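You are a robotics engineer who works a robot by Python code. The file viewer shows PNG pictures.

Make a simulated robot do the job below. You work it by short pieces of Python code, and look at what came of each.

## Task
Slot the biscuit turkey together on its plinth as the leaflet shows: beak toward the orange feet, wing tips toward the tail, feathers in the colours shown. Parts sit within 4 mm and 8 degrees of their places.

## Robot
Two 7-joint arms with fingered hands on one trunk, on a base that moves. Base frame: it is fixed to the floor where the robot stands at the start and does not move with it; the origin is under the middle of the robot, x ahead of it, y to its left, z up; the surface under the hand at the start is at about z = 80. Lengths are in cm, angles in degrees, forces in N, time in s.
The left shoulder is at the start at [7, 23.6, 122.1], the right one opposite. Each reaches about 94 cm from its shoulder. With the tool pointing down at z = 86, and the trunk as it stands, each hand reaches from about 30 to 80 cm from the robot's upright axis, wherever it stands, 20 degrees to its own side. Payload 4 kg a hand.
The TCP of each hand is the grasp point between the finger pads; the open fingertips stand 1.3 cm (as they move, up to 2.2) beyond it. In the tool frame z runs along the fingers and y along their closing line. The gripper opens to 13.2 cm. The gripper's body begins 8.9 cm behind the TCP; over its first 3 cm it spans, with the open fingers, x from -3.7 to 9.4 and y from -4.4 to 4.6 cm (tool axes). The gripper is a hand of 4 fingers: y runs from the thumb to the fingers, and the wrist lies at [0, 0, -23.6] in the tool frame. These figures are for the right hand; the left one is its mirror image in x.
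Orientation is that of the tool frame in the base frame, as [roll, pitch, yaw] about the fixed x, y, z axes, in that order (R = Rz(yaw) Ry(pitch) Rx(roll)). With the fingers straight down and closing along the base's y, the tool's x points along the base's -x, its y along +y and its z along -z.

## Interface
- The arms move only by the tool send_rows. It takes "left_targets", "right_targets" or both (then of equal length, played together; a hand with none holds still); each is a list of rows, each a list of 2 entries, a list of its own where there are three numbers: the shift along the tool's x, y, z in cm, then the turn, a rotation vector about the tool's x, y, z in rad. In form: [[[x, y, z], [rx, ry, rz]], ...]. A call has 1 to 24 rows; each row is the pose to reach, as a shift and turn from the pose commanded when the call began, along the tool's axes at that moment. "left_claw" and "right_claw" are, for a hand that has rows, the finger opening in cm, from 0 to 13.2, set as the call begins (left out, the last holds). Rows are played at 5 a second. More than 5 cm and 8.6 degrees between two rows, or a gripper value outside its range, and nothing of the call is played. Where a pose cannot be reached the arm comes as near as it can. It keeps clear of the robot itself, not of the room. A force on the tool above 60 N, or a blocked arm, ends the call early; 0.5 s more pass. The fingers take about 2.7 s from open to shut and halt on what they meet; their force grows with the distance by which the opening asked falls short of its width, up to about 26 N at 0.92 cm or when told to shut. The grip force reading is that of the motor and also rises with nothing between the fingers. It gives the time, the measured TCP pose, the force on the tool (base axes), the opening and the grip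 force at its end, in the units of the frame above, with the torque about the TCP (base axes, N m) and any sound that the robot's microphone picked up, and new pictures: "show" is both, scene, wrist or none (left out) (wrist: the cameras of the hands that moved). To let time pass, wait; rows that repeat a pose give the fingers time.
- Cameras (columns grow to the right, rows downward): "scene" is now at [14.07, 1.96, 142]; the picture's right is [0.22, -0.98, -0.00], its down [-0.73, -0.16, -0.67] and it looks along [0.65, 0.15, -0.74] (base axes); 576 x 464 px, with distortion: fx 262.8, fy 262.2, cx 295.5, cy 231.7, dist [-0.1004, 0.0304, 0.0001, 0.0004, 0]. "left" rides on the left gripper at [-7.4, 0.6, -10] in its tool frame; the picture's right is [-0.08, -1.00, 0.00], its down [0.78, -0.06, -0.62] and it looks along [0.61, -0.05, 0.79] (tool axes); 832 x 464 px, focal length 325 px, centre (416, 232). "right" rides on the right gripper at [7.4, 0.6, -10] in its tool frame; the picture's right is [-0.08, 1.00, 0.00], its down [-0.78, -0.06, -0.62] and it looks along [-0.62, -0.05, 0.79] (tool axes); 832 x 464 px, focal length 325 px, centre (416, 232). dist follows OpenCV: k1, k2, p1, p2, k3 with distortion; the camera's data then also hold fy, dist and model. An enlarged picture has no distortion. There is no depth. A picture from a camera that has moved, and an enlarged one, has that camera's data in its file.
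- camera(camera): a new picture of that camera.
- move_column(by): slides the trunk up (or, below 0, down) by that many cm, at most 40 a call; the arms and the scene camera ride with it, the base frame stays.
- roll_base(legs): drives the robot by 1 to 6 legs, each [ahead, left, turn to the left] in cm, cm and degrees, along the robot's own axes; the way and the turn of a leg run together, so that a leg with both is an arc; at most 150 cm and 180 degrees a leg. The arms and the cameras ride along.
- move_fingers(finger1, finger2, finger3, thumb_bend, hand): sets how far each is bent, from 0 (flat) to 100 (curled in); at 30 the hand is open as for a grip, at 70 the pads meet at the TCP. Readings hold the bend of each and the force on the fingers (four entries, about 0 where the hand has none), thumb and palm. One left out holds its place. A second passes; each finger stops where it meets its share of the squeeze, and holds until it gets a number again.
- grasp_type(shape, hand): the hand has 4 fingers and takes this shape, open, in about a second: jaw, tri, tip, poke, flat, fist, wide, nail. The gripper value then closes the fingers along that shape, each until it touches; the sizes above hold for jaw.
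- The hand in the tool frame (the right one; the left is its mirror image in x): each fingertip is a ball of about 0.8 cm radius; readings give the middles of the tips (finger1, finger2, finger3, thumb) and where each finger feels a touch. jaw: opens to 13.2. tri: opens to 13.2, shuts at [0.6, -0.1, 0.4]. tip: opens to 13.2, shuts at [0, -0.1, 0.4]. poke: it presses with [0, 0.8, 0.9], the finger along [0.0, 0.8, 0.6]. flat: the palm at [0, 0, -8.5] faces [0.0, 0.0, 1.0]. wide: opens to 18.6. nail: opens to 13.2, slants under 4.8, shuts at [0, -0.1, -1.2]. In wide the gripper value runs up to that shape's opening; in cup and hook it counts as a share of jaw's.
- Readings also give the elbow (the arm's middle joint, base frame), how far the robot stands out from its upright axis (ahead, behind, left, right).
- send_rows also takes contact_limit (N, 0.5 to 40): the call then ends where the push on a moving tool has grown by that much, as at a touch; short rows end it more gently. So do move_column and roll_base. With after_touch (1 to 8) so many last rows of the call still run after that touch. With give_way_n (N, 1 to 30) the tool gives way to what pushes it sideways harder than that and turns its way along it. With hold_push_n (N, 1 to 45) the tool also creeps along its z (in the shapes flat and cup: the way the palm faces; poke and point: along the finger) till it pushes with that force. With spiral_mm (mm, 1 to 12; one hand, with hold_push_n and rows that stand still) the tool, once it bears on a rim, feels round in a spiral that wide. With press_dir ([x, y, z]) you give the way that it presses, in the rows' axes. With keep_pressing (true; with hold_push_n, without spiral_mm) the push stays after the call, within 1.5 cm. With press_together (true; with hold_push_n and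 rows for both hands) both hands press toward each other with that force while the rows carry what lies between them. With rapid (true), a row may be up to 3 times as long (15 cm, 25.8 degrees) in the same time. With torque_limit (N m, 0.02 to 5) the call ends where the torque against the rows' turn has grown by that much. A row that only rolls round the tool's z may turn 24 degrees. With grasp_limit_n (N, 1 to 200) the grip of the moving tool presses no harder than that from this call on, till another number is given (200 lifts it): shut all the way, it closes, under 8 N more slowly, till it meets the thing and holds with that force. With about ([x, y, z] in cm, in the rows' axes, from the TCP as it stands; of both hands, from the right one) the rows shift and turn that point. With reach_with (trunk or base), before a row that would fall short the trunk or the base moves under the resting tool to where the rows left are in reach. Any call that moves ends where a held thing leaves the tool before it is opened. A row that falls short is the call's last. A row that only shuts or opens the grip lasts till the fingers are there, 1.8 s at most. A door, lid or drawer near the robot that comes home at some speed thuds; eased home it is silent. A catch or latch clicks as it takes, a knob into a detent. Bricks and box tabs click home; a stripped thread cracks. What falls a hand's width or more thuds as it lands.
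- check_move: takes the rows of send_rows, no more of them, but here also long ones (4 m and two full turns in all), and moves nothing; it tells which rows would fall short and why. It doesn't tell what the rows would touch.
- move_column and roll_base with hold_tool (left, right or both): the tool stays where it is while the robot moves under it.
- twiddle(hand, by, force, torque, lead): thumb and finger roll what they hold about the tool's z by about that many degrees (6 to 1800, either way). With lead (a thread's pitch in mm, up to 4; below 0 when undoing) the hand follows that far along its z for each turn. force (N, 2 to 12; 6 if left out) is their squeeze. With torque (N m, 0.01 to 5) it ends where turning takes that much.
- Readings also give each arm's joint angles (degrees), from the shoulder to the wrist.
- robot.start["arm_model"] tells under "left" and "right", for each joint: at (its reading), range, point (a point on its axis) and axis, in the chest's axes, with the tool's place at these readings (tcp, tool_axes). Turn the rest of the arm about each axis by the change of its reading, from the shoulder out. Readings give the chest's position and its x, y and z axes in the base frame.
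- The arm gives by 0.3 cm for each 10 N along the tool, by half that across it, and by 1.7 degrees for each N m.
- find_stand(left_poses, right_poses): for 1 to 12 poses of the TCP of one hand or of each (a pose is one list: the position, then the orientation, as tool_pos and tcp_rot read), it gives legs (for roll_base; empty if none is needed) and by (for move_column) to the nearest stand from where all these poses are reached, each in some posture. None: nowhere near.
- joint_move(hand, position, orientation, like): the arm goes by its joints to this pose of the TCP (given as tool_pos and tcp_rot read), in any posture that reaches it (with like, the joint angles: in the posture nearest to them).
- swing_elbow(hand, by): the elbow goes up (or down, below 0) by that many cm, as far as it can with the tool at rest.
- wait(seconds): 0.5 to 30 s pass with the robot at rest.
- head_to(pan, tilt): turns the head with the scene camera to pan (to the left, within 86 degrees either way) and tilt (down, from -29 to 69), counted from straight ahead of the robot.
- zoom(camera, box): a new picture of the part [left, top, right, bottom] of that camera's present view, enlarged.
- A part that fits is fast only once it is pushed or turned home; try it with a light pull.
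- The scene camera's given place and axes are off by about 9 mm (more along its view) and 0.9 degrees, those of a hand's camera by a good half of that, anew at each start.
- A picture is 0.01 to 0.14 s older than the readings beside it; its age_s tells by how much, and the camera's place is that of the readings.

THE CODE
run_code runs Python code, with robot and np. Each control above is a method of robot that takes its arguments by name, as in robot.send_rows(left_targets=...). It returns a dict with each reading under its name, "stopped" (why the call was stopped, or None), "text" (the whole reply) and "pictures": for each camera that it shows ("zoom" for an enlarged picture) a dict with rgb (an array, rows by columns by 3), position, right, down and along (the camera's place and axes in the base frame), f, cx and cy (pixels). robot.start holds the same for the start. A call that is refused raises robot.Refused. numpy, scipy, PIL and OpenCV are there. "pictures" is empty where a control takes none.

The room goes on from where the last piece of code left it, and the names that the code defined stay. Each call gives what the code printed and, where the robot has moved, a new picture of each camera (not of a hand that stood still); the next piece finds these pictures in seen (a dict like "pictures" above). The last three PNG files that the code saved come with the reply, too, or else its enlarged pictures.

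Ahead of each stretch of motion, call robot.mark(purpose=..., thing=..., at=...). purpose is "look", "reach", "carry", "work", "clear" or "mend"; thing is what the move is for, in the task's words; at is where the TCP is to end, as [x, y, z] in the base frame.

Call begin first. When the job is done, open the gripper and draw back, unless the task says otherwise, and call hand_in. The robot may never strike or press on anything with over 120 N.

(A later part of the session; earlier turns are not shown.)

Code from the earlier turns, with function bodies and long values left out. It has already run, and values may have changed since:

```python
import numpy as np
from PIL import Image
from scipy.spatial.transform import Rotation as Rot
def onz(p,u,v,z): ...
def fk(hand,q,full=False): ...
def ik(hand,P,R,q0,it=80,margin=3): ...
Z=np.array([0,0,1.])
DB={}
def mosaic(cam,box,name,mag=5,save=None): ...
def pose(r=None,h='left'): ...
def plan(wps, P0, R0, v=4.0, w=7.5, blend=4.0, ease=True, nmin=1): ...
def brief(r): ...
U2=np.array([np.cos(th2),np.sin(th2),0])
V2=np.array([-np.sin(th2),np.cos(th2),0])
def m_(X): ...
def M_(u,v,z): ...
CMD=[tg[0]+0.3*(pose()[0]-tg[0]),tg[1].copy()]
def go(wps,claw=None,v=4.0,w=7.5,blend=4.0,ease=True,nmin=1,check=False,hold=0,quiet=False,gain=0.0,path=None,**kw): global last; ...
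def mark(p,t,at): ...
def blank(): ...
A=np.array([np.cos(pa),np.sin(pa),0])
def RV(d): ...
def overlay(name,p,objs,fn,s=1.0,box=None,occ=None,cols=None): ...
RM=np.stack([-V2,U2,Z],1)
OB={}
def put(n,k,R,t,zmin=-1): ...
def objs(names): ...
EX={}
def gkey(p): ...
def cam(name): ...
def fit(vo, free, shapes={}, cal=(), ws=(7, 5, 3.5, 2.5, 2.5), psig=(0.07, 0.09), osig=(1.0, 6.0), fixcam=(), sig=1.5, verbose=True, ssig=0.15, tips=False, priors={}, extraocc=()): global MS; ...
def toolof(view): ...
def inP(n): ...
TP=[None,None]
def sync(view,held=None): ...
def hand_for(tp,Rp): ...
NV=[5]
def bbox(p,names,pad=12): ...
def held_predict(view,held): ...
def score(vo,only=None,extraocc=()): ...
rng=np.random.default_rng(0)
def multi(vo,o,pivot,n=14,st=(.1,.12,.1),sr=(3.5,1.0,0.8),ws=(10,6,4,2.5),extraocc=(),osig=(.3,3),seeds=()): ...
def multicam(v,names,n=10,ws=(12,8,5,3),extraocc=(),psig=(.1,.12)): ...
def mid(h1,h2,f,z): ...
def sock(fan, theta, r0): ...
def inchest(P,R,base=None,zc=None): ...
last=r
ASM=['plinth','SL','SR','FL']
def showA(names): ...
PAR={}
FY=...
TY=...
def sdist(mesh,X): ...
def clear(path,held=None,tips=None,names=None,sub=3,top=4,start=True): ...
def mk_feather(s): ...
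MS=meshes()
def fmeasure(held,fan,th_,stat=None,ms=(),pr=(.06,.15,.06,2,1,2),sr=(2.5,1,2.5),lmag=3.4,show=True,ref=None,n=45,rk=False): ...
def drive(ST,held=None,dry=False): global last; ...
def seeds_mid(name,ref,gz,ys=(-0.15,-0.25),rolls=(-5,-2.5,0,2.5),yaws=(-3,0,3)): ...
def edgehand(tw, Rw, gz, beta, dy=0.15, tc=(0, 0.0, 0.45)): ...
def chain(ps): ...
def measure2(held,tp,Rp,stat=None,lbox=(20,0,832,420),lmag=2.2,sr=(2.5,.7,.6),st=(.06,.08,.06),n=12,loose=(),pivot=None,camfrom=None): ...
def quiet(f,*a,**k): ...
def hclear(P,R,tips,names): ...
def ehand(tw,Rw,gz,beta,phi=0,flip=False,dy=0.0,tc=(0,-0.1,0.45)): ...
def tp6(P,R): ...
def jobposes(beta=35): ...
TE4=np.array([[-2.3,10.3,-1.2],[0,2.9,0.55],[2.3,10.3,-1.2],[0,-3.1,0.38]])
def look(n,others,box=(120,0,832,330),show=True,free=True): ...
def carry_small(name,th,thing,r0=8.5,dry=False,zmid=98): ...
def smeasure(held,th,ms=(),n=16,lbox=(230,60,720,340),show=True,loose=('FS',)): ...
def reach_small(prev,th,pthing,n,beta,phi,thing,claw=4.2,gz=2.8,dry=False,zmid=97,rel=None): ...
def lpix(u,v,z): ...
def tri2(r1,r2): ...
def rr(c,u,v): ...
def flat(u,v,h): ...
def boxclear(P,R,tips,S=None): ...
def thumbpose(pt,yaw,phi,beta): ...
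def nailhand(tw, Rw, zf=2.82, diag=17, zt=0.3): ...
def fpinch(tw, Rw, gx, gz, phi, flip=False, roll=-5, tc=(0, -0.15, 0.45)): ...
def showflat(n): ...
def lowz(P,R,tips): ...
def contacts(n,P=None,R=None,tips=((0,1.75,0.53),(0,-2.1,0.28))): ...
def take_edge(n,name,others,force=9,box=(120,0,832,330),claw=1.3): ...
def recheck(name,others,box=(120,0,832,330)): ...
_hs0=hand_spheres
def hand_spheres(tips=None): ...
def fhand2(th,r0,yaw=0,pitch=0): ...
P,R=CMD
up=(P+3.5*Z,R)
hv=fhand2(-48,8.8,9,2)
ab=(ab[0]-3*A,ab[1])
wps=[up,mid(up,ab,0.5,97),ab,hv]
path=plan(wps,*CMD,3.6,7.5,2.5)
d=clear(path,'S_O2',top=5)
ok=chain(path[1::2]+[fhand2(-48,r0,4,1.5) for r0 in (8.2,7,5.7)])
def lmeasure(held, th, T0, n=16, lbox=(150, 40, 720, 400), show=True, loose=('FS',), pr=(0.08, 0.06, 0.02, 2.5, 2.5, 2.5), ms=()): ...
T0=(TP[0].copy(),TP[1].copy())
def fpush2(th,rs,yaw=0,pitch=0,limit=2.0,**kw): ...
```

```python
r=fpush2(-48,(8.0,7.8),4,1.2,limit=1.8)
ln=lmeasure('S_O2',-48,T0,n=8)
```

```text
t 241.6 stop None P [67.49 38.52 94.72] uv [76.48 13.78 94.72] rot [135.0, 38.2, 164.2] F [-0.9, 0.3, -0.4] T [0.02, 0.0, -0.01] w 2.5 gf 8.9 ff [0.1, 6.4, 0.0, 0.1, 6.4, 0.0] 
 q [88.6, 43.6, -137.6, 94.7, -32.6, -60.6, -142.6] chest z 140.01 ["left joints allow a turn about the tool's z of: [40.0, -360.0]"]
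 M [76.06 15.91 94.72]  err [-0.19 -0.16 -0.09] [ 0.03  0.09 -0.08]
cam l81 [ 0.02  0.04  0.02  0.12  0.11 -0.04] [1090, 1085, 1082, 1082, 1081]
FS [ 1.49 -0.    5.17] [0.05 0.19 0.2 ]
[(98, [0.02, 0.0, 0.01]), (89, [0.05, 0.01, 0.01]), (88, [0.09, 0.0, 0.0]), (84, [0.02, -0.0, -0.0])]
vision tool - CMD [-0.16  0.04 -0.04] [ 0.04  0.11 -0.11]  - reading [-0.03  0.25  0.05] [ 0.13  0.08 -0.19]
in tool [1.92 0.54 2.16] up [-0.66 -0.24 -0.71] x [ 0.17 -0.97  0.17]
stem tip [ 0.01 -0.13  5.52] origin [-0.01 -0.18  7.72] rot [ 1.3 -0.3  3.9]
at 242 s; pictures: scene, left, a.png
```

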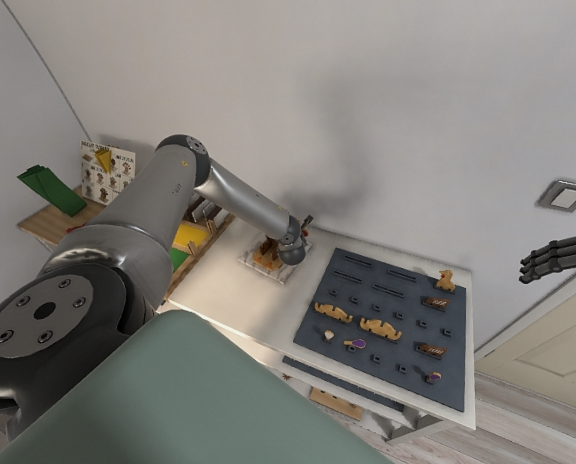

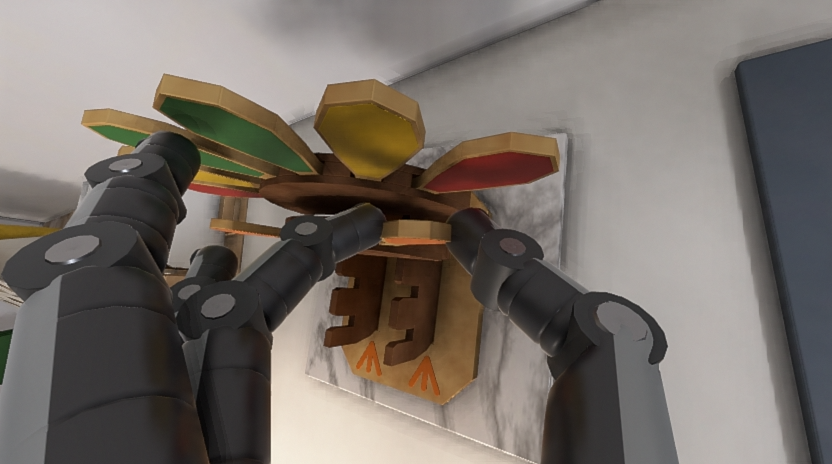

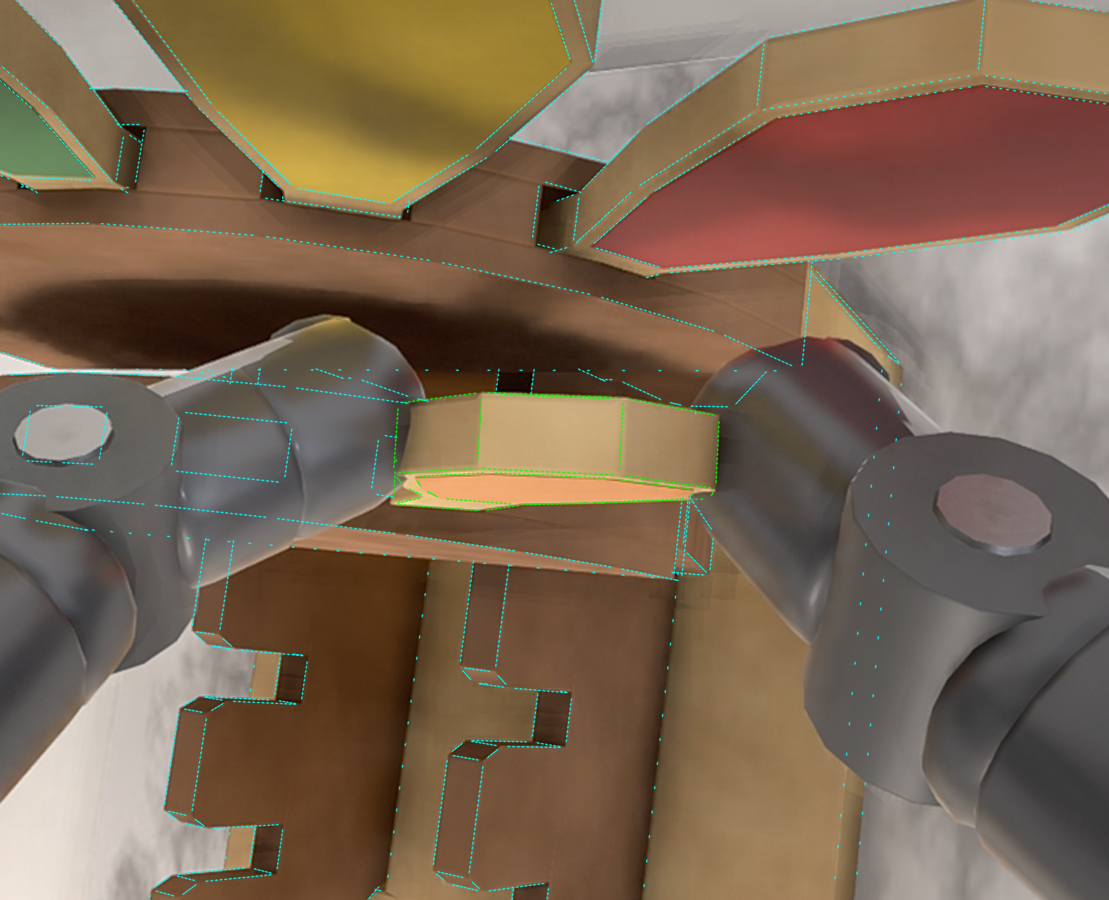

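```python
path=[fhand2(-48,r_,3.5,1.0) for r_ in (7.55,7.3,7.0,6.65,6.3,6.0,5.8,5.68)];path=[(P-0.04*A,R) for P,R in path]
r=go([path[-1]],path=path,contact_limit=2.0)
ln=lmeasure('S_O2',-48,T0,n=10)
```

```text
t 244.0 stop stopped in row 8 (left hand): the force on the tool changed by as much as was asked; the commanded pose now lies on the row's line, as far along as the tool got P [67.28 40.1  93.36] uv [76.81 15.34 93.36] rot [134.7, 37.7, 164.0] F [1.2, -1.4, 1.3] T [0.0, 0.0, -0.02] w 2.5 gf 8.6 ff [0.0, 6.8, 0.0, 0.1, 6.7, 0.1] 
 q [85.6, 44.8, -137.2, 91.8, -26.0, -59.9, -148.9] chest z 140.27 ["left joints allow a turn about the tool's z of: [30.0, -360.0]", "stopped in row 8 (left hand): the force on the tool changed by as much as was asked; the commanded pose now lies on the row's line, as far along as the tool got"]
 M [76.35 17.48 93.36]  err [-0.07 -0.16 -0.03] [-0.21 -0.08 -0.23]
cam l82 [ 0.06 -0.14 -0.01  0.09 -0.01 -0.2 ] [905, 816, 573, 425, 377]
FS [1.48 0.05 5.18] [0.33 0.05 0.1 ]
[(87, [-0.06, -0.02, 0.02]), (87, [-0.06, -0.02, 0.02]), (87, [-0.06, -0.02, 0.02]), (86, [-0.05, -0.02, 0.02])]
vision tool - CMD [0.08 0.01 0.05] [ 0.11  0.02 -0.18]  - reading [0.08 0.01 0.05] [ 0.11  0.02 -0.18]
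in tool [1.92 0.61 2.13] up [-0.67 -0.26 -0.7 ] x [ 0.19 -0.97  0.18]
stem tip [-0.01 -0.02  3.66] origin [ 0.03 -0.03  5.86] rot [0.5 1.2 3.5]
at 244 s; pictures: scene, left, a.png
```

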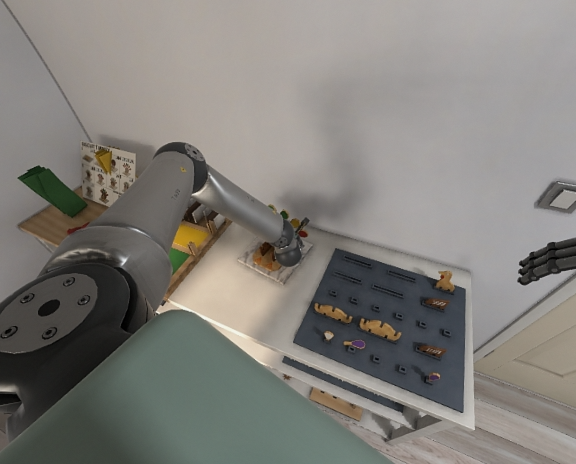

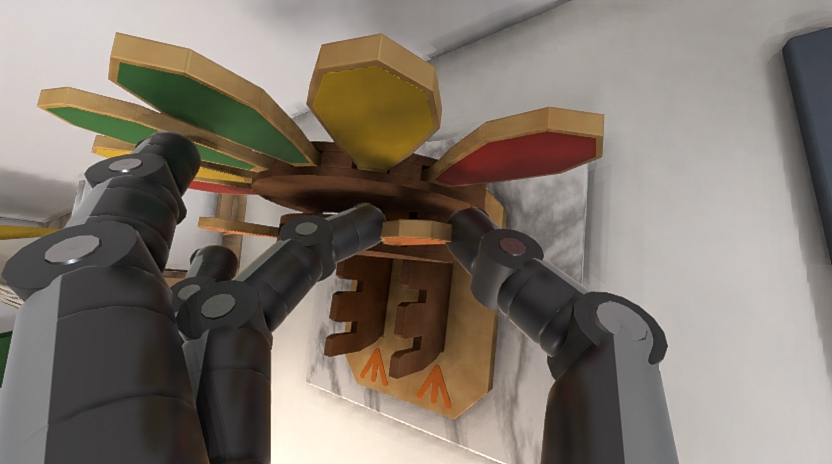

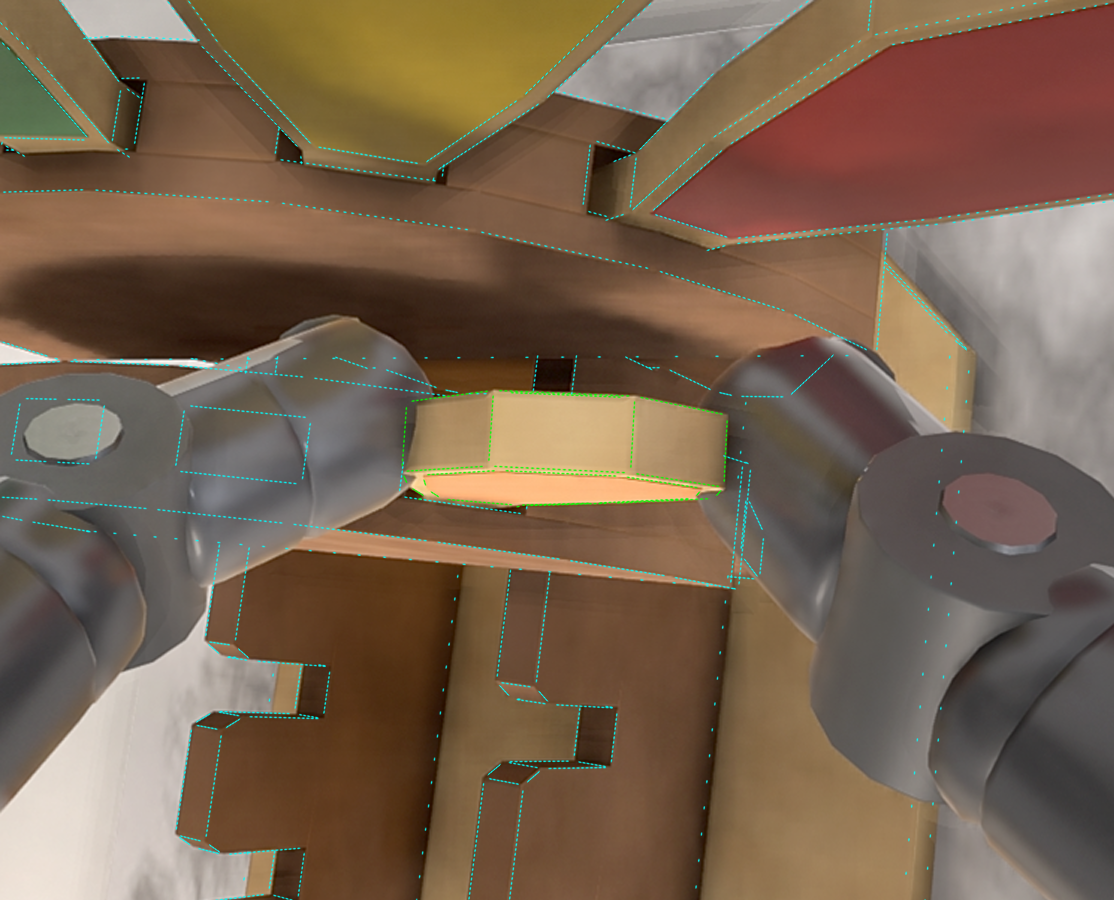

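```python
ASM.append('S_O2');PAR['S_O2']=('FS',-48)
P,R=CMD;b=(P-7*A-2*R[:,2],R)
t=m_(OB['P1']['t']);ezw=OB['P1']['R'][:,2];H0=np.degrees(np.arctan2(ezw@V2,ezw@U2));tw2,Rw2=flat(t[0],t[1],H0);put('P1','fS',Rw2,tw2)
g=nailhand(tw2,Rw2,diag=-17,zt=0.0);pre=(g[0]+7.5*Z,g[1])
TWW=np.array([[-2.3,10.3,-1.2],[0,7.4,0.5],[2.3,10.3,-1.2],[0,-7.6,0.35]])
d0=clear(plan([b],*CMD)[1:],tips=TE4,start=False);print(hclear(*b,TWW,ASM))
full=plan([mid(b,pre,0.5,96),pre],*b,4,7.5,3);d1=clear(full,tips=TE4,start=False);print(chain([b]+full[1::2]+[pre,g]))
if min(d0,d1)>0.5:
    mark('clear','orange feather',b[0]);r=go([b],path=[tuple(CMD)]+plan([b],*CMD),claw=3.8)
    mark('mend','fallen purple feather',g[0]);last=robot.grasp_type(shape='nail',hand='left');print(last['left_fingertips'])
    r=go([mid(b,pre,0.5,96),pre],claw=3.6,blend=3);print(last['left_fingertips'],last['left_bend'])
```

```text
clear: ['S_O2 3.04 nail4@0.0', 'FS 3.68 nail2@0.0', 'F_R2 5.12 nail4@0.0', 'FL 5.18 nail2@0.0']
(8.77, 'FS', 'f2.0')
clear: ['rib2 2.88 nail4@20.0', 'rib1 2.89 nail4@19.0', 'W 4.00 nail2@16.3', 'P1 5.80 nail2@21.0']
left hand would fall short: row 7, 8, 9, 10, 11, 12 (row 7: joint 6 at its end (1 is at the shoulder); short by 2.2 cm and 8.0 degrees; another posture of the arm reaches the last pose; with reach_with the robot looks for a place from which the rows are in reach)
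t 246.9 stop None P [59.11 37.62 94.6 ] uv [68.28 15.73 94.6 ] rot [134.8, 37.7, 164.1] F [-0.2, -0.1, 0.7] T [0.02, -0.03, 0.0] w 3.91 gf 0.1 ff [0.0, 0.0, 0.0, 0.0, 0.0, 0.0] 
 q [87.8, 51.4, -140.8, 108.2, -27.5, -71.7, -146.0] chest z 140.27 ["left joints allow a turn about the tool's z of: [40.0, -360.0]"]
 M [67.81 17.63 94.6 ]  err [-0.16  0.02  0.08] [ 0.    0.17 -0.24]
[[-2.28, 10.16, -1.21], [-0.02, 7.41, 0.62], [2.31, 10.22, -1.27], [-0.03, -7.14, 0.53]]
t 250.8 stop None P [57.3  19.72 95.9 ] uv [60.6  -0.54 95.9 ] rot [175.9, 35.1, -106.6] F [0.3, -0.1, 0.8] T [0.03, 0.03, -0.03] w 3.66 gf 0.2 ff [0.0, 0.0, 0.0, 0.0, 0.0, 0.0] 
 q [21.2, 25.8, -43.1, 104.0, -1.2, -115.5, -166.4] chest z 140.43 ['left hand out of reach, approached as far as the arm can: row 11 (row 11: joint 6 at its end (1 is at the shoulder); short by 0.6 cm and 2.0 degrees)', "left joints allow a turn about the tool's z of: [10.0, -340.0]"]
 M [60.59  1.15 95.9 ]  err [ 7.69 17.88  7.02] [ 17.87 -32.91  66.31]
[[-2.28, 10.16, -1.21], [0.03, 2.59, -1.06], [2.31, 10.22, -1.27], [0.05, -2.8, -1.18]] [2.0, 64.0, 1.0, 47.0]
at 251 s; pictures: scene, left
```

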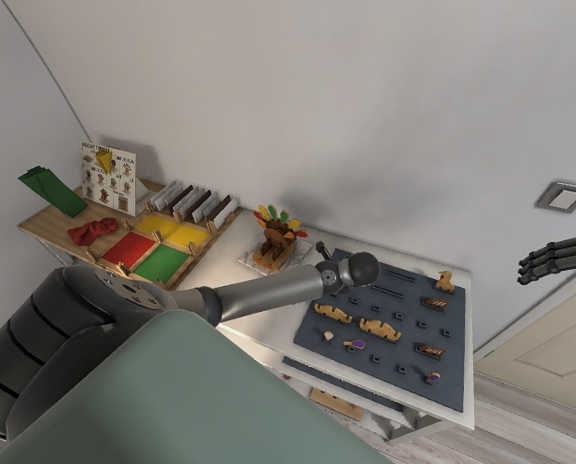

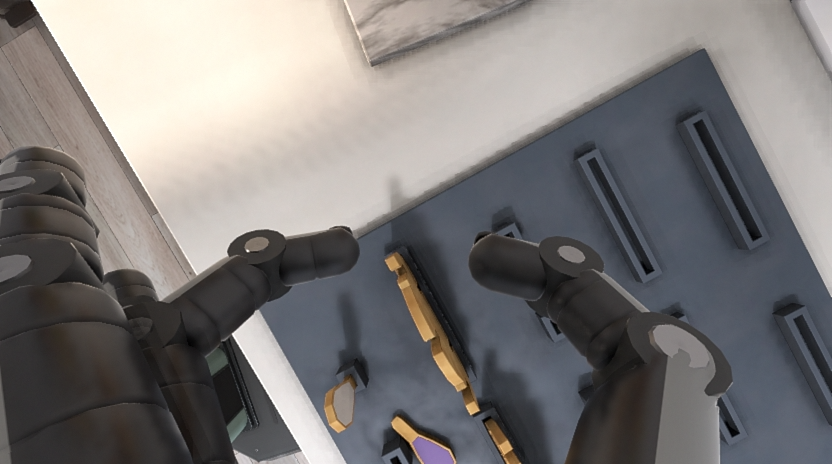

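```python
print(last['left_elbow'],last['left_joint angles'])
c=tuple(CMD);print(np.round(RM.T@c[1],2))
def yawR(deg): return RV([0,0,deg])
Rv=g[1]
for yw,pos in ((-60,(58,-3,97)),(-45,(57,-5,97)),(-70,(58,-2,98))):
    w1=(M_(*pos),yawR(yw)@Rv)
    full=plan([w1,pre],*CMD,4,7.5,3);print(yw,len(full),chain(full+[g]))
```

```text
[25.75, 27.12, 111.47] [21.2, 25.8, -43.1, 104.0, -1.2, -115.5, -166.4]
[[ 0.67 -0.53 -0.51]
 [-0.46 -0.85  0.27]
 [-0.58  0.06 -0.82]]
-60 15 left hand would fall short: row 4, 5, 6, 7 (row 4: joint 6, 7 at its end (1 is at the shoulder); short by 0.6 cm and 4.0 degrees; another posture of the arm reaches the last pose; with reach_with the robot looks for a place from which the rows are in reach)
-45 14 left hand would fall short: row 2, 3, 4, 5, 6, 7, 8 (row 2: joint 6 at its end (1 is at the shoulder); short by 1.0 cm and 5.0 degrees; another posture of the arm reaches the last pose; with reach_with the robot looks for a place from which the rows are in reach)
-70 16 left hand would fall short: row 4, 5, 6, 7, 8 (row 4: joint 6, 7 at its end (1 is at the shoulder); short by 1.1 cm and 7.0 degrees; another posture of the arm reaches the last pose; with reach_with the robot looks for a place from which the rows are in reach)
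at 251 s; pictures: scene
```

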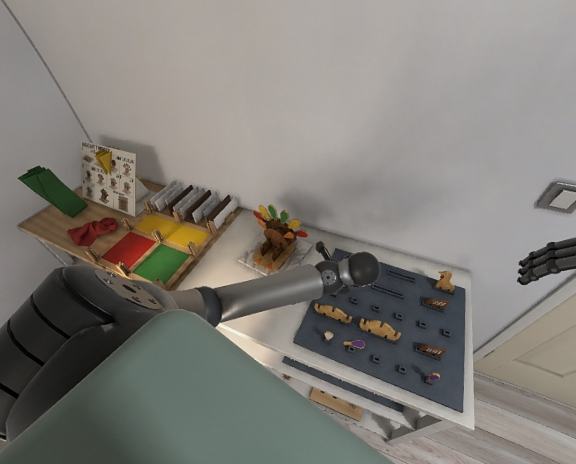

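```python
last=robot.swing_elbow(hand='left',by=30);brief(last);print(last['left_elbow']);CMD[:]=pose()
full=plan([pre],*CMD,4,7.5,3);print(len(full),chain(full+[g]))
```

```text
t 251.3 stop None P [57.28 19.67 95.91] uv [60.56 -0.58 95.91] rot [176.0, 34.9, -106.6] F [0.0, 0.4, 1.0] T [-0.01, 0.0, -0.01] w 3.66 gf 0.1 ff [0.0, 0.0, 0.1, 0.0, 0.0, 0.0] 
 q [21.1, 25.7, -42.8, 104.1, -1.4, -115.4, -166.4] chest z 140.42 ['left hand out of reach, approached as far as the arm can: row 1']
[25.89, 27.09, 111.11]
12 left hand would fall short: row 1, 2, 3, 4, 5, 6, 7, 8 (row 1: joint 6 at its end (1 is at the shoulder); short by 0.4 cm and 1.0 degrees; another posture of the arm reaches the last pose; with reach_with the robot looks for a place from which the rows are in reach)
at 251 s; pictures: scene
```

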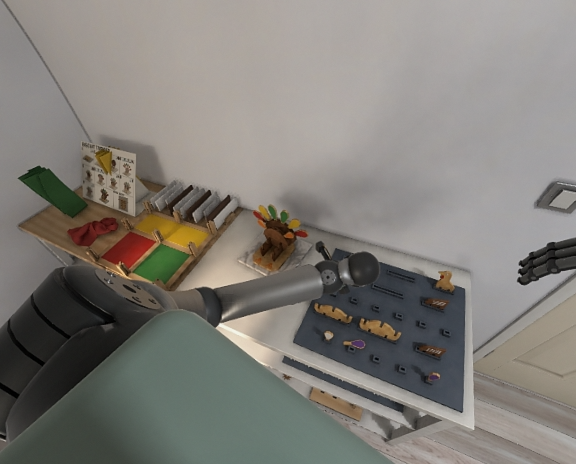

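```python
def toworld(Pc,Rc):
    b=last['robot x, y, heading'];Rb=RV([0,0,b[2]]);return Rb@(Pc+np.array([0.75,0.05,-0.2]))+np.array([b[0],b[1],last['chest position'][2]]),Rb@Rc
q0=np.array(last['left_joint angles']);o=fk('left',q0);print(toworld(o[0],o[1])[0],pose()[0])
for zt in (93,97):
    tg=(g[0]+(zt-g[0][2])*Z,g[1]);Pc,Rc=inchest(*tg)
    for seed in ([90,5,-125,95,-65,0,40],[70,20,-100,95,-55,-30,0]):
        res=ik('left',Pc,Rc,np.array(seed,float));print(zt,[np.round(x,2) for x in res] if isinstance(res,tuple) else res)
        q1=res[0] if isinstance(res,tuple) else res
        path=[toworld(*fk('left',q0+(q1-q0)*f)[:2]) for f in np.linspace(0,1,13)]
        print(np.round([m_(p[0]) for p in path],1).tolist());clear(path,start=False)
```

```text
[57.81 20.   96.19] [57.28 19.67 95.91]
93 [array([  91.38,   14.11, -122.64,   98.25,  -57.82,   -2.87,   39.07]), np.float64(0.01)]
[[61.2, 1.3, 96.2], [65.1, -5.4, 97.9], [67.5, -12.5, 99.8], [68.1, -19.5, 101.5], [67.2, -25.8, 102.7], [65.0, -31.0, 102.9], [62.0, -34.6, 102.2], [58.8, -36.2, 100.6], [56.0, -35.8, 98.4], [53.8, -33.3, 96.0], [52.6, -29.1, 93.9], [52.4, -23.4, 92.8], [52.9, -16.7, 93.0]]
clear: ['rib2 6.22 f4.1@11.0', 'rib1 6.22 nail3@1.7', 'P2 7.03 f1.0@7.7', 'W 8.67 nail3@1.3']
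93 [array([ 71.45,  20.52, -94.13,  94.02, -80.48, -17.84,  28.84]), np.float64(0.0)]
[[61.2, 1.3, 96.2], [64.7, -3.3, 97.2], [67.3, -8.3, 98.3], [68.6, -13.4, 99.1], [68.7, -18.3, 99.5], [67.7, -22.5, 99.4], [65.9, -25.7, 98.8], [63.6, -27.7, 97.7], [61.0, -28.2, 96.3], [58.5, -27.2, 94.8], [56.2, -24.8, 93.6], [54.3, -21.2, 92.9], [52.9, -16.7, 93.0]]
clear: ['rib2 4.07 nail1@6.0', 'rib1 5.02 nail3@2.3', 'P2 7.98 nail3@8.0', 'W 8.78 nail3@1.7']
97 [array([  95.59,   15.62, -120.22,  102.23,  -60.84,   -0.36,   41.22]), np.float64(0.01)]
[[61.2, 1.3, 96.2], [65.5, -5.5, 98.4], [68.1, -12.7, 100.9], [68.9, -19.8, 103.2], [67.9, -26.3, 104.9], [65.6, -31.6, 105.6], [62.5, -35.1, 105.2], [59.2, -36.8, 103.8], [56.3, -36.2, 101.7], [54.1, -33.7, 99.4], [52.8, -29.3, 97.6], [52.5, -23.4, 96.6], [52.9, -16.7, 97.0]]
clear: ['rib1 6.88 nail3@1.7', 'rib2 8.04 nail3@3.0', 'W 9.37 nail3@1.3', 'P2 9.53 nail1@7.3']
97 [array([ 78.6 ,  20.95, -96.95,  98.82, -80.71, -12.  ,  33.73]), np.float64(0.0)]
[[61.2, 1.3, 96.2], [65.2, -3.7, 97.8], [67.9, -9.3, 99.5], [69.2, -14.9, 101.0], [69.2, -20.2, 102.0], [68.0, -24.7, 102.4], [65.9, -28.1, 102.1], [63.2, -30.0, 101.2], [60.5, -30.2, 99.9], [57.9, -28.8, 98.4], [55.7, -25.9, 97.2], [54.1, -21.8, 96.6], [52.9, -16.7, 97.0]]
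clear: ['rib1 6.11 nail3@2.0', 'rib2 6.77 nail3@4.0', 'W 9.48 nail3@1.7', 'P2 10.04 nail3@7.7']
at 251 s; pictures: none, as the robot has not moved
```

```python
tg=(g[0]+(94-g[0][2])*Z,g[1]);e=tp6(*tg)
last=robot.joint_move(hand='left',position=e[:3],orientation=e[3:],like=[92,15,-122,99,-58,-2,39]);brief(last);CMD[:]=pose()
ln=look('P1',['rib1','rib2','W'],box=(100,0,832,464),free=False)
print(last['left_fingertips'])
```

```text
t 256.8 stop None P [55.54  0.34 93.98] uv [ 52.47 -18.22  93.98] rot [179.8, 0.0, -36.8] F [0.2, 0.0, 0.1] T [0.01, 0.02, -0.01] w 3.66 gf 0.0 ff [0.0, 0.1, 0.0, 0.1, 0.0, 0.0] 
 q [91.2, 15.9, -119.9, 99.1, -60.5, -3.4, 38.1] chest z 140.4 []
cam l83 [ 0.03 -0.07 -0.22  0.24 -0.18 -0.06] [390, 389, 389, 389, 389]
vision tool - CMD [ 0.04  0.04 -0.21] [ 0.36 -0.25 -0.07]  - reading [ 0.04  0.04 -0.21] [ 0.36 -0.25 -0.07]
tips in part [[2.46, -13.43, 3.66], [-2.7, -13.58, 2.12]]
P1 [ 52.09 -13.99  81.38] [-77.02  55.54 -55.54]
[[-2.28, 10.16, -1.21], [0.03, 2.59, -1.06], [2.31, 10.22, -1.27], [0.05, -2.8, -1.18]]
at 257 s; pictures: scene, left, a.png
```

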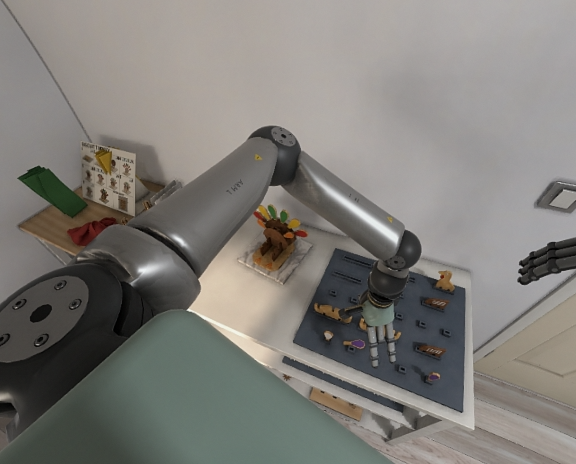

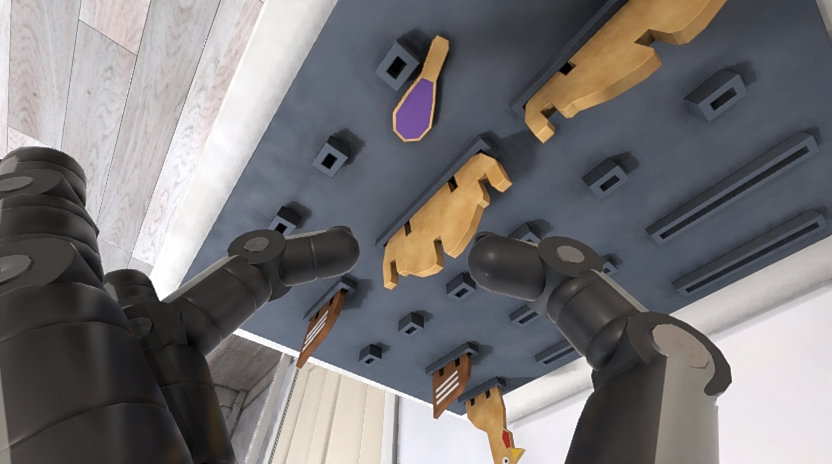

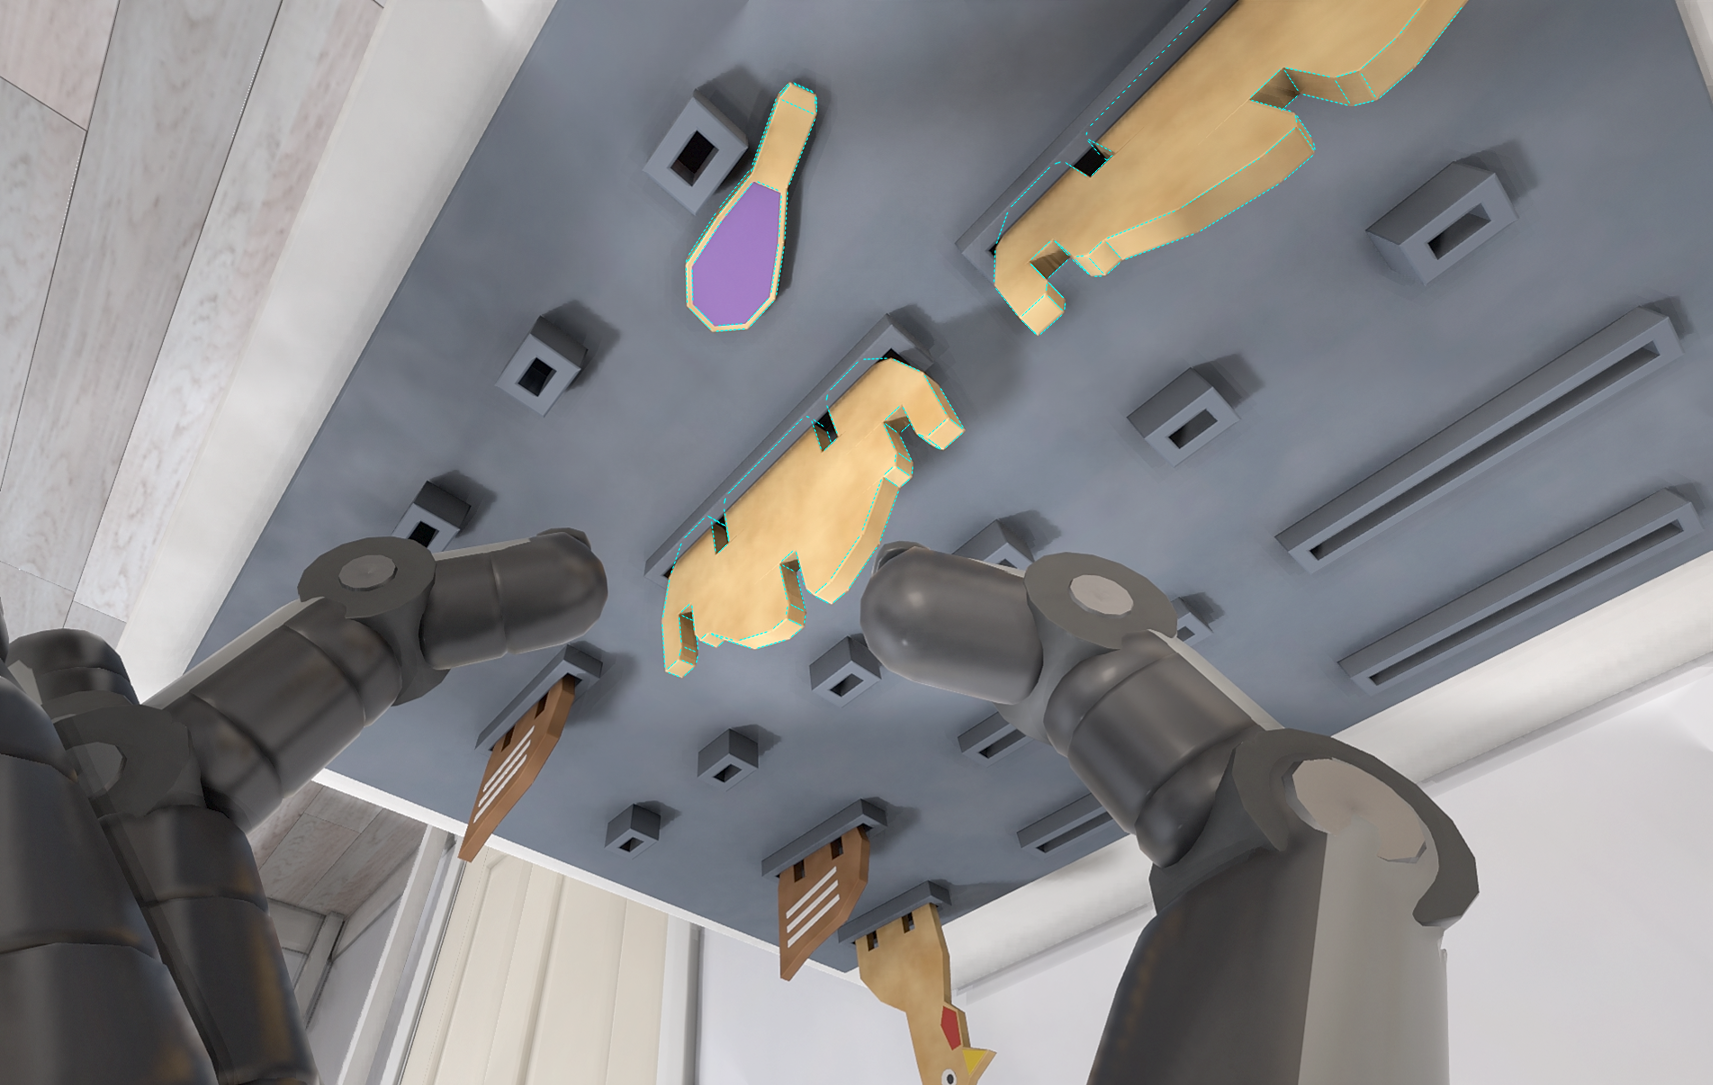

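```python
c=cam(ln);P,R=toolof(ln);sc=DB[ln]['rgb'].shape[1]/1713
def tpix(u,v,x):
    o=np.array(c['position']);d=onz(c,u*sc,v*sc,70)-o;o=R.T@(o-P);d=R.T@d;return o+d*(x-o[0])/d[0]
for nm,(u,v),x in (('fDIP',(367,572),-0.95),('fPIP',(95,765),-1.05),('tIP',(1101,594),-1.05),('tMCP',(1345,800),-1.2),('ftip end',(607,590),0),('ttip end',(861,612),0),('fnail',(570,529),0.3),('tnail',(890,543),0.3),('tIP outer',(1177,622),-1.0),('tMCP outer',(1477,880),-1.15),('fDIP outer',(299,590),-0.9)):
    print(nm,np.round(tpix(u,v,x),2))
Image.fromarray(DB[ln]['rgb'][int(480*sc):int(760*sc),int(250*sc):int(1250*sc)]).resize((1800,504),Image.LANCZOS).save('a.png')
```

```text
fDIP [-0.95  4.59 -2.08]
fPIP [-1.05  5.89 -5.05]
tIP [-1.05 -4.82 -1.86]
tMCP [-1.2  -6.01 -4.99]
ftip end [ 0.    1.79 -1.11]
ttip end [ 0.   -1.88 -1.3 ]
fnail [0.3  2.63 0.67]
tnail [ 0.3  -2.7   0.78]
tIP outer [-1.   -5.67 -2.28]
tMCP outer [-1.15 -6.8  -5.76]
fDIP outer [-0.9   5.28 -2.41]
at 257 s; pictures: a.png
```

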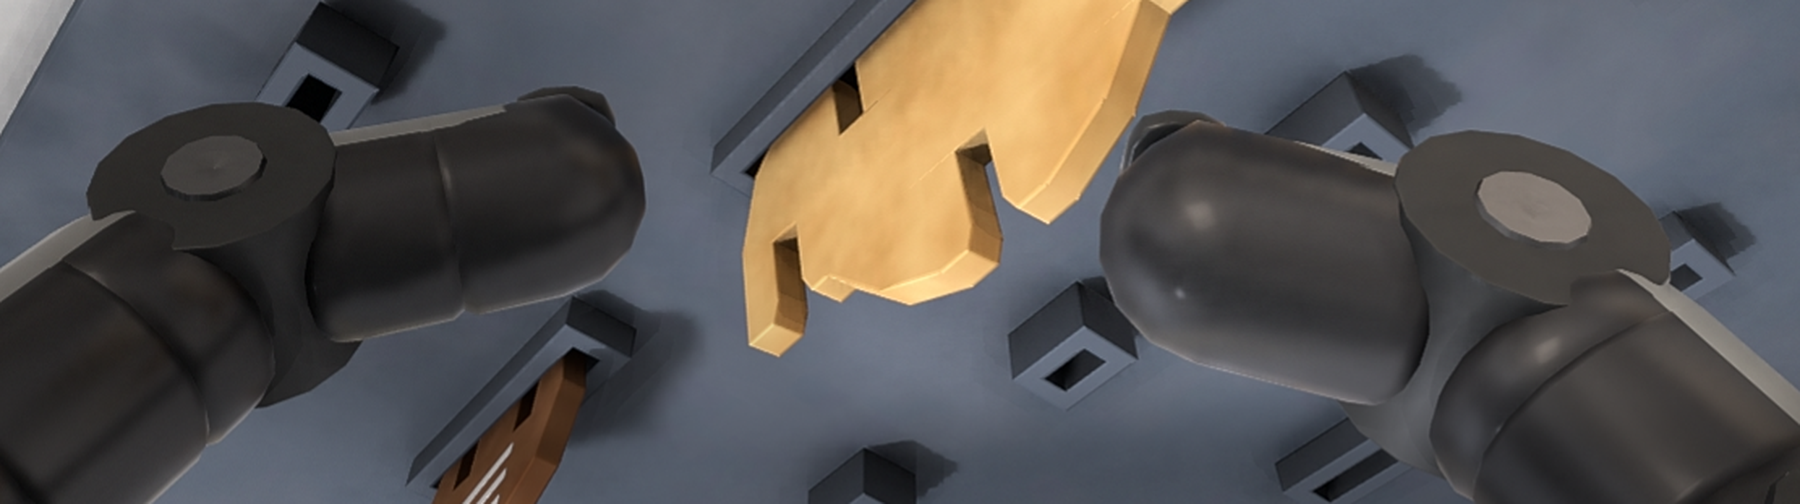

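```python
def nail_spheres(op=3.6):
    d=(op-3.6)/2;S=[];L=[]
    for nm,pts,rs in (('f2',[(0,2.59+d,-1.06),(0,4.6+d,-2.08),(0,5.9+d*.5,-5.05),(0,3.3,-9.3)],(0.85,1.0,1.1,1.1)),('th',[(0,-2.8-d,-1.18),(0,-4.8-d,-1.9),(0,-6.0-d*.5,-5.0),(0,-3.3,-9.3)],(0.92,1.05,1.2,1.2)),
                      ('f1',[(-2.3,10.2,-1.2),(-2.3,8.9,-3.1),(-2.3,6.7,-5.6),(-2.3,3.3,-9.3)],(0.85,1,1.1,1.1)),('f3',[(2.3,10.2,-1.2),(2.3,8.9,-3.1),(2.3,6.7,-5.6),(2.3,3.3,-9.3)],(0.85,1,1.1,1.1))):
        pts=np.array(pts,float)
        for k in range(3):
            for f in np.linspace(0,1,6,endpoint=False): S.append(np.r_[pts[k]+(pts[k+1]-pts[k])*f,rs[k] if f==0 else min(rs[k],rs[k+1])-0.03*(k>0)]);L.append('%s.%d'%(nm,k))
    S0,L0=_hs0(TE4);m=[i for i,l in enumerate(L0) if l in('palm','cam','box')]
    return np.vstack([S,S0[m]]),L+[L0[i] for i in m]
def sclear(P,R,SL_,names):
    S,L=SL_;Xw=S[:,:3]@R.T+P;out=[]
    for n in names:
        d=sdist(MS[OB[n]['k']],(Xw-OB[n]['t'])@OB[n]['R'])-S[:,3];k=d.argmin();out.append((round(float(d[k]),2),n,L[k]))
    return sorted(out)[:4]
fit({ln:['P1']},['P1'],ws=(4,3,2.5),fixcam=[ln],priors={'P1':[.1,.1,.02,.3,2,.3]},verbose=False);showflat('P1')
t=m_(OB['P1']['t']);ezw=OB['P1']['R'][:,2];H0=np.degrees(np.arctan2(ezw@V2,ezw@U2));tw2,Rw2=flat(t[0],t[1],H0);put('P1','fS',Rw2,tw2)
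def npose(z,diag=-19.5,off=0.3):
    P,R=nailhand(tw2,Rw2,diag=diag,zt=0.0);P=P+off*R[:,1];P[2]=z;return P,R
NS=nail_spheres()
for dg in (-17,-19.5,-22):
    for z in (83.2,82,81.0): print(dg,z,sclear(*npose(z,dg),NS,['rib1','rib2','W','P2']),boxclear(*npose(z,dg),None,NS))
print(chain([npose(83.2),npose(81)]))
r=go([npose(88),npose(83.0)],v=3,blend=1)
ln=look('P1',['rib1','rib2'],box=(100,0,832,464),free=False)
```

```text
P1 origin [ 52.09 -14.02  81.36] grip [ 52.99 -16.69  81.36] heading -71.56609853970505 normal [-0.  0. -1.]
-17 83.2 [(0.79, 'rib2', 'th.1'), (1.1, 'rib1', 'th.1'), (5.65, 'W', 'cam'), (11.46, 'P2', 'f3.0')] (1.69, 'th.1', -27)
-17 82 [(0.62, 'rib2', 'th.1'), (0.67, 'rib1', 'th.2'), (4.63, 'W', 'cam'), (11.63, 'P2', 'f3.1')] (0.6, 'th.1', -27)
-17 81.0 [(0.32, 'rib1', 'th.2'), (0.4, 'rib2', 'th.2'), (3.82, 'W', 'cam'), (11.75, 'P2', 'f3.1')] (-0.1, 'th.1', -27)
-19.5 83.2 [(0.98, 'rib2', 'th.1'), (1.01, 'rib1', 'th.1'), (5.82, 'W', 'cam'), (11.05, 'P2', 'f3.0')] (1.76, 'th.1', -27)
-19.5 82 [(0.54, 'rib1', 'th.2'), (0.82, 'rib2', 'th.1'), (4.82, 'W', 'cam'), (11.28, 'P2', 'f3.0')] (0.7, 'th.1', -27)
-19.5 81.0 [(0.16, 'rib1', 'th.2'), (0.64, 'rib2', 'th.2'), (4.04, 'W', 'cam'), (11.42, 'P2', 'f3.1')] (0.08, 'th.1', -27)
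-22 83.2 [(0.94, 'rib1', 'th.1'), (1.15, 'rib2', 'th.1'), (6.01, 'W', 'cam'), (10.66, 'P2', 'f3.0')] (1.83, 'th.1', -27)
-22 82 [(0.45, 'rib1', 'th.2'), (0.99, 'rib2', 'th.1'), (5.03, 'W', 'cam'), (10.89, 'P2', 'f3.0')] (0.82, 'th.1', -27)
-22 81.0 [(0.05, 'rib1', 'th.2'), (0.88, 'rib2', 'th.2'), (4.28, 'W', 'cam'), (11.11, 'P2', 'f3.1')] (0.26, 'th.1', -27)
every row is in reach
t 258.4 stop None P [55.29  0.02 83.22] uv [ 52.13 -18.44  83.22] rot [179.6, 0.1, -34.0] F [-0.2, 1.8, -0.3] T [0.0, 0.03, 0.01] w 3.66 gf 0.0 ff [0.0, 0.1, 0.1, 0.0, 0.1, 0.0] 
 q [79.2, 11.2, -124.7, 85.2, -52.4, -7.6, 33.6] chest z 140.36 ["left joints allow a turn about the tool's z of: [220.0, -160.0]"]
 M [ 52.62 -16.97  83.22]  err [-0.05 -0.04  0.22] [-0.4  -0.1  -0.17]
cam l84 [ 0.14 -0.02 -0.05  0.38 -0.18 -0.08] [505, 505, 504, 503, 503]
vision tool - CMD [0.07 0.   0.11] [ 0.19 -0.05  0.09]  - reading [ 0.11  0.05 -0.11] [ 0.47 -0.35 -0.08]
tips in part [[2.75, -2.79, 3.89], [-2.33, -2.92, 2.1]]
P1 [ 52.09 -14.02  81.38] [-77.03  55.52 -55.52]
at 258 s; pictures: scene, left, a.png
```

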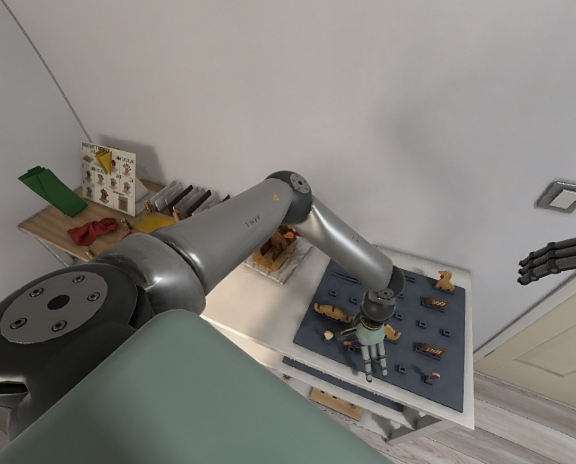

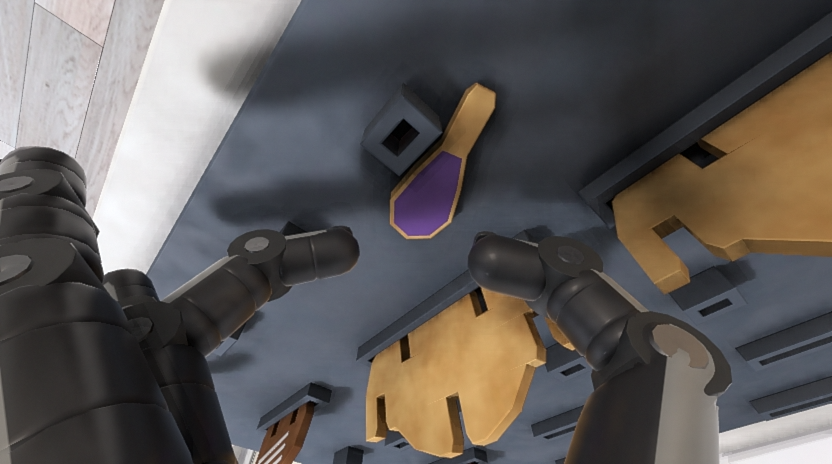

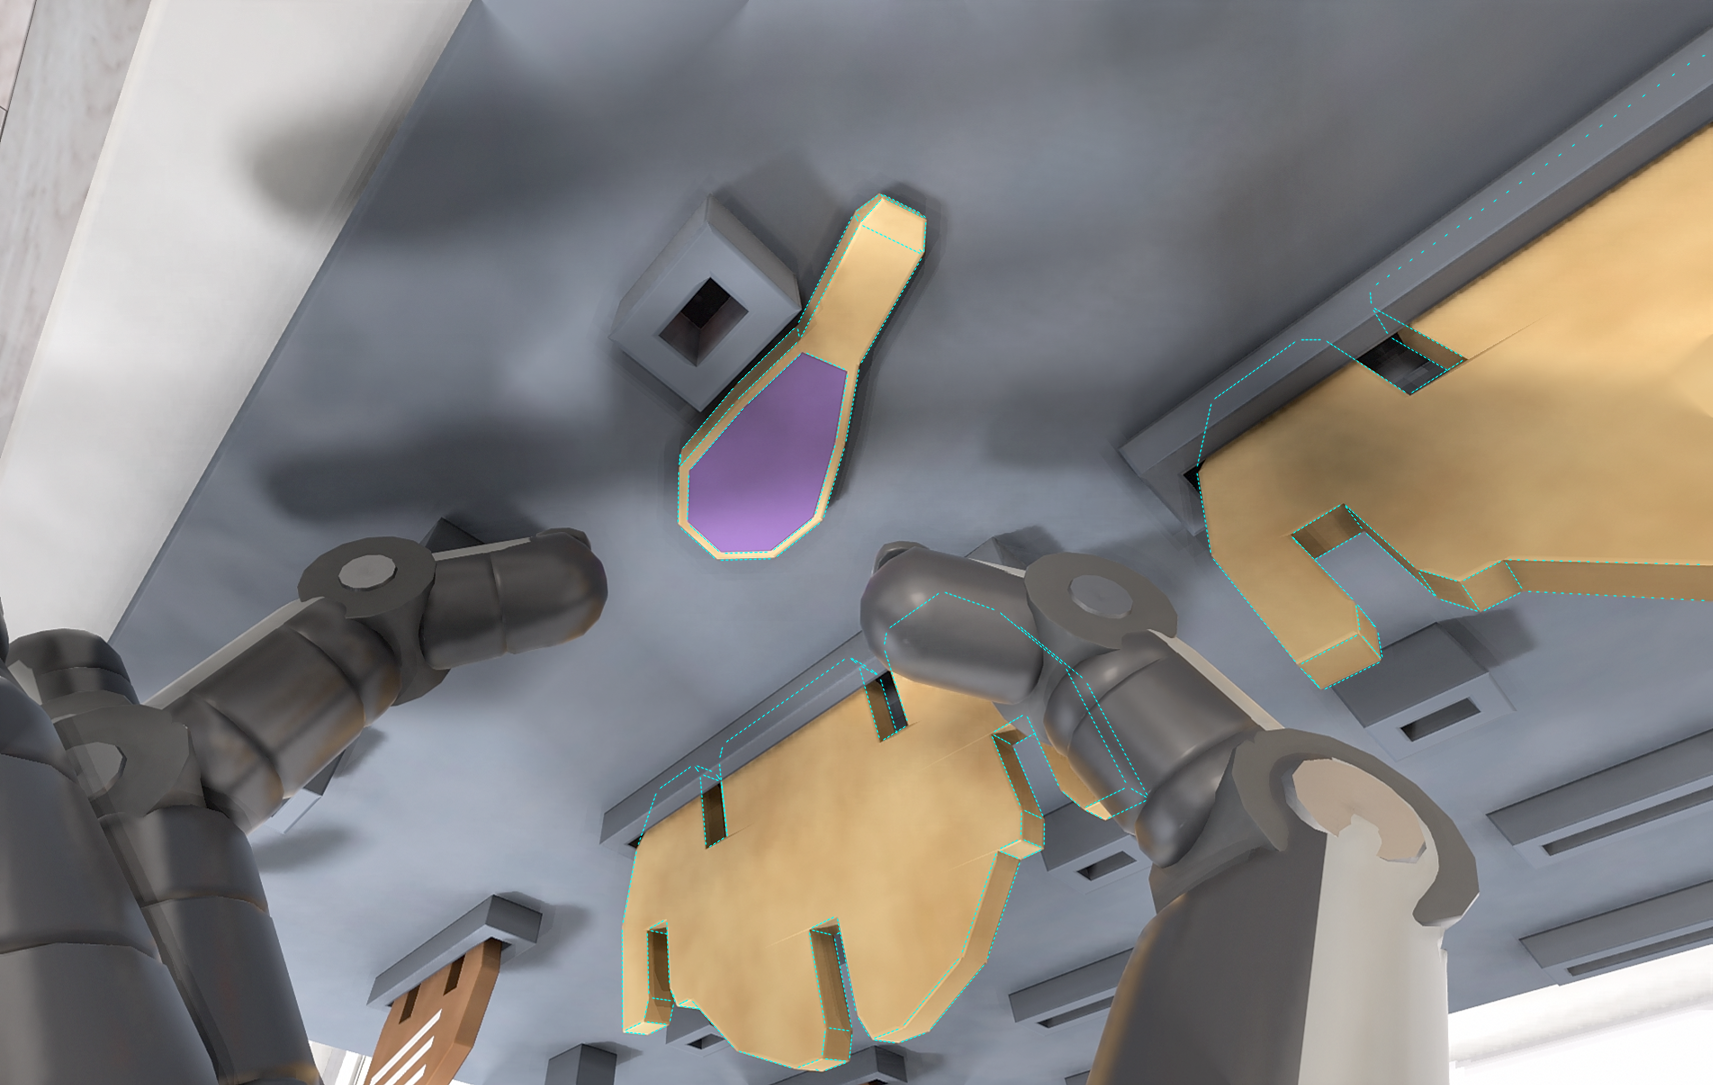

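```python
path=[npose(z) for z in (82.6,82.1,81.7,81.4,81.2,81.0,80.85,80.7)]
r=go([path[-1]],path=path,contact_limit=2.5)
print(last['left_touch'],last['left_fingertips'])
ln=look('P1',['rib1','rib2'],box=(100,0,832,464),free=False)
```

```text
t 260.4 stop None P [55.22 -0.   80.76] uv [ 52.05 -18.43  80.76] rot [179.6, 0.0, -34.0] F [-0.1, 0.4, 0.5] T [-0.01, 0.01, 0.01] w 3.66 gf 0.1 ff [0.0, 0.0, 0.0, 0.0, 0.0, 0.0] 
 q [74.5, 11.2, -122.4, 80.9, -52.6, -9.6, 29.7] chest z 140.36 ["left joints allow a turn about the tool's z of: [210.0, -170.0]"]
 M [ 52.55 -16.97  80.76]  err [-0.12 -0.03  0.06] [-0.4   0.   -0.17]
Traceback (most recent call last):
  File "code177", line 3, in <module>
    print(last['left_touch'],last['left_fingertips'])
          ~~~~^^^^^^^^^^^^^^
KeyError: 'left_touch'
at 260 s; pictures: scene, left
```

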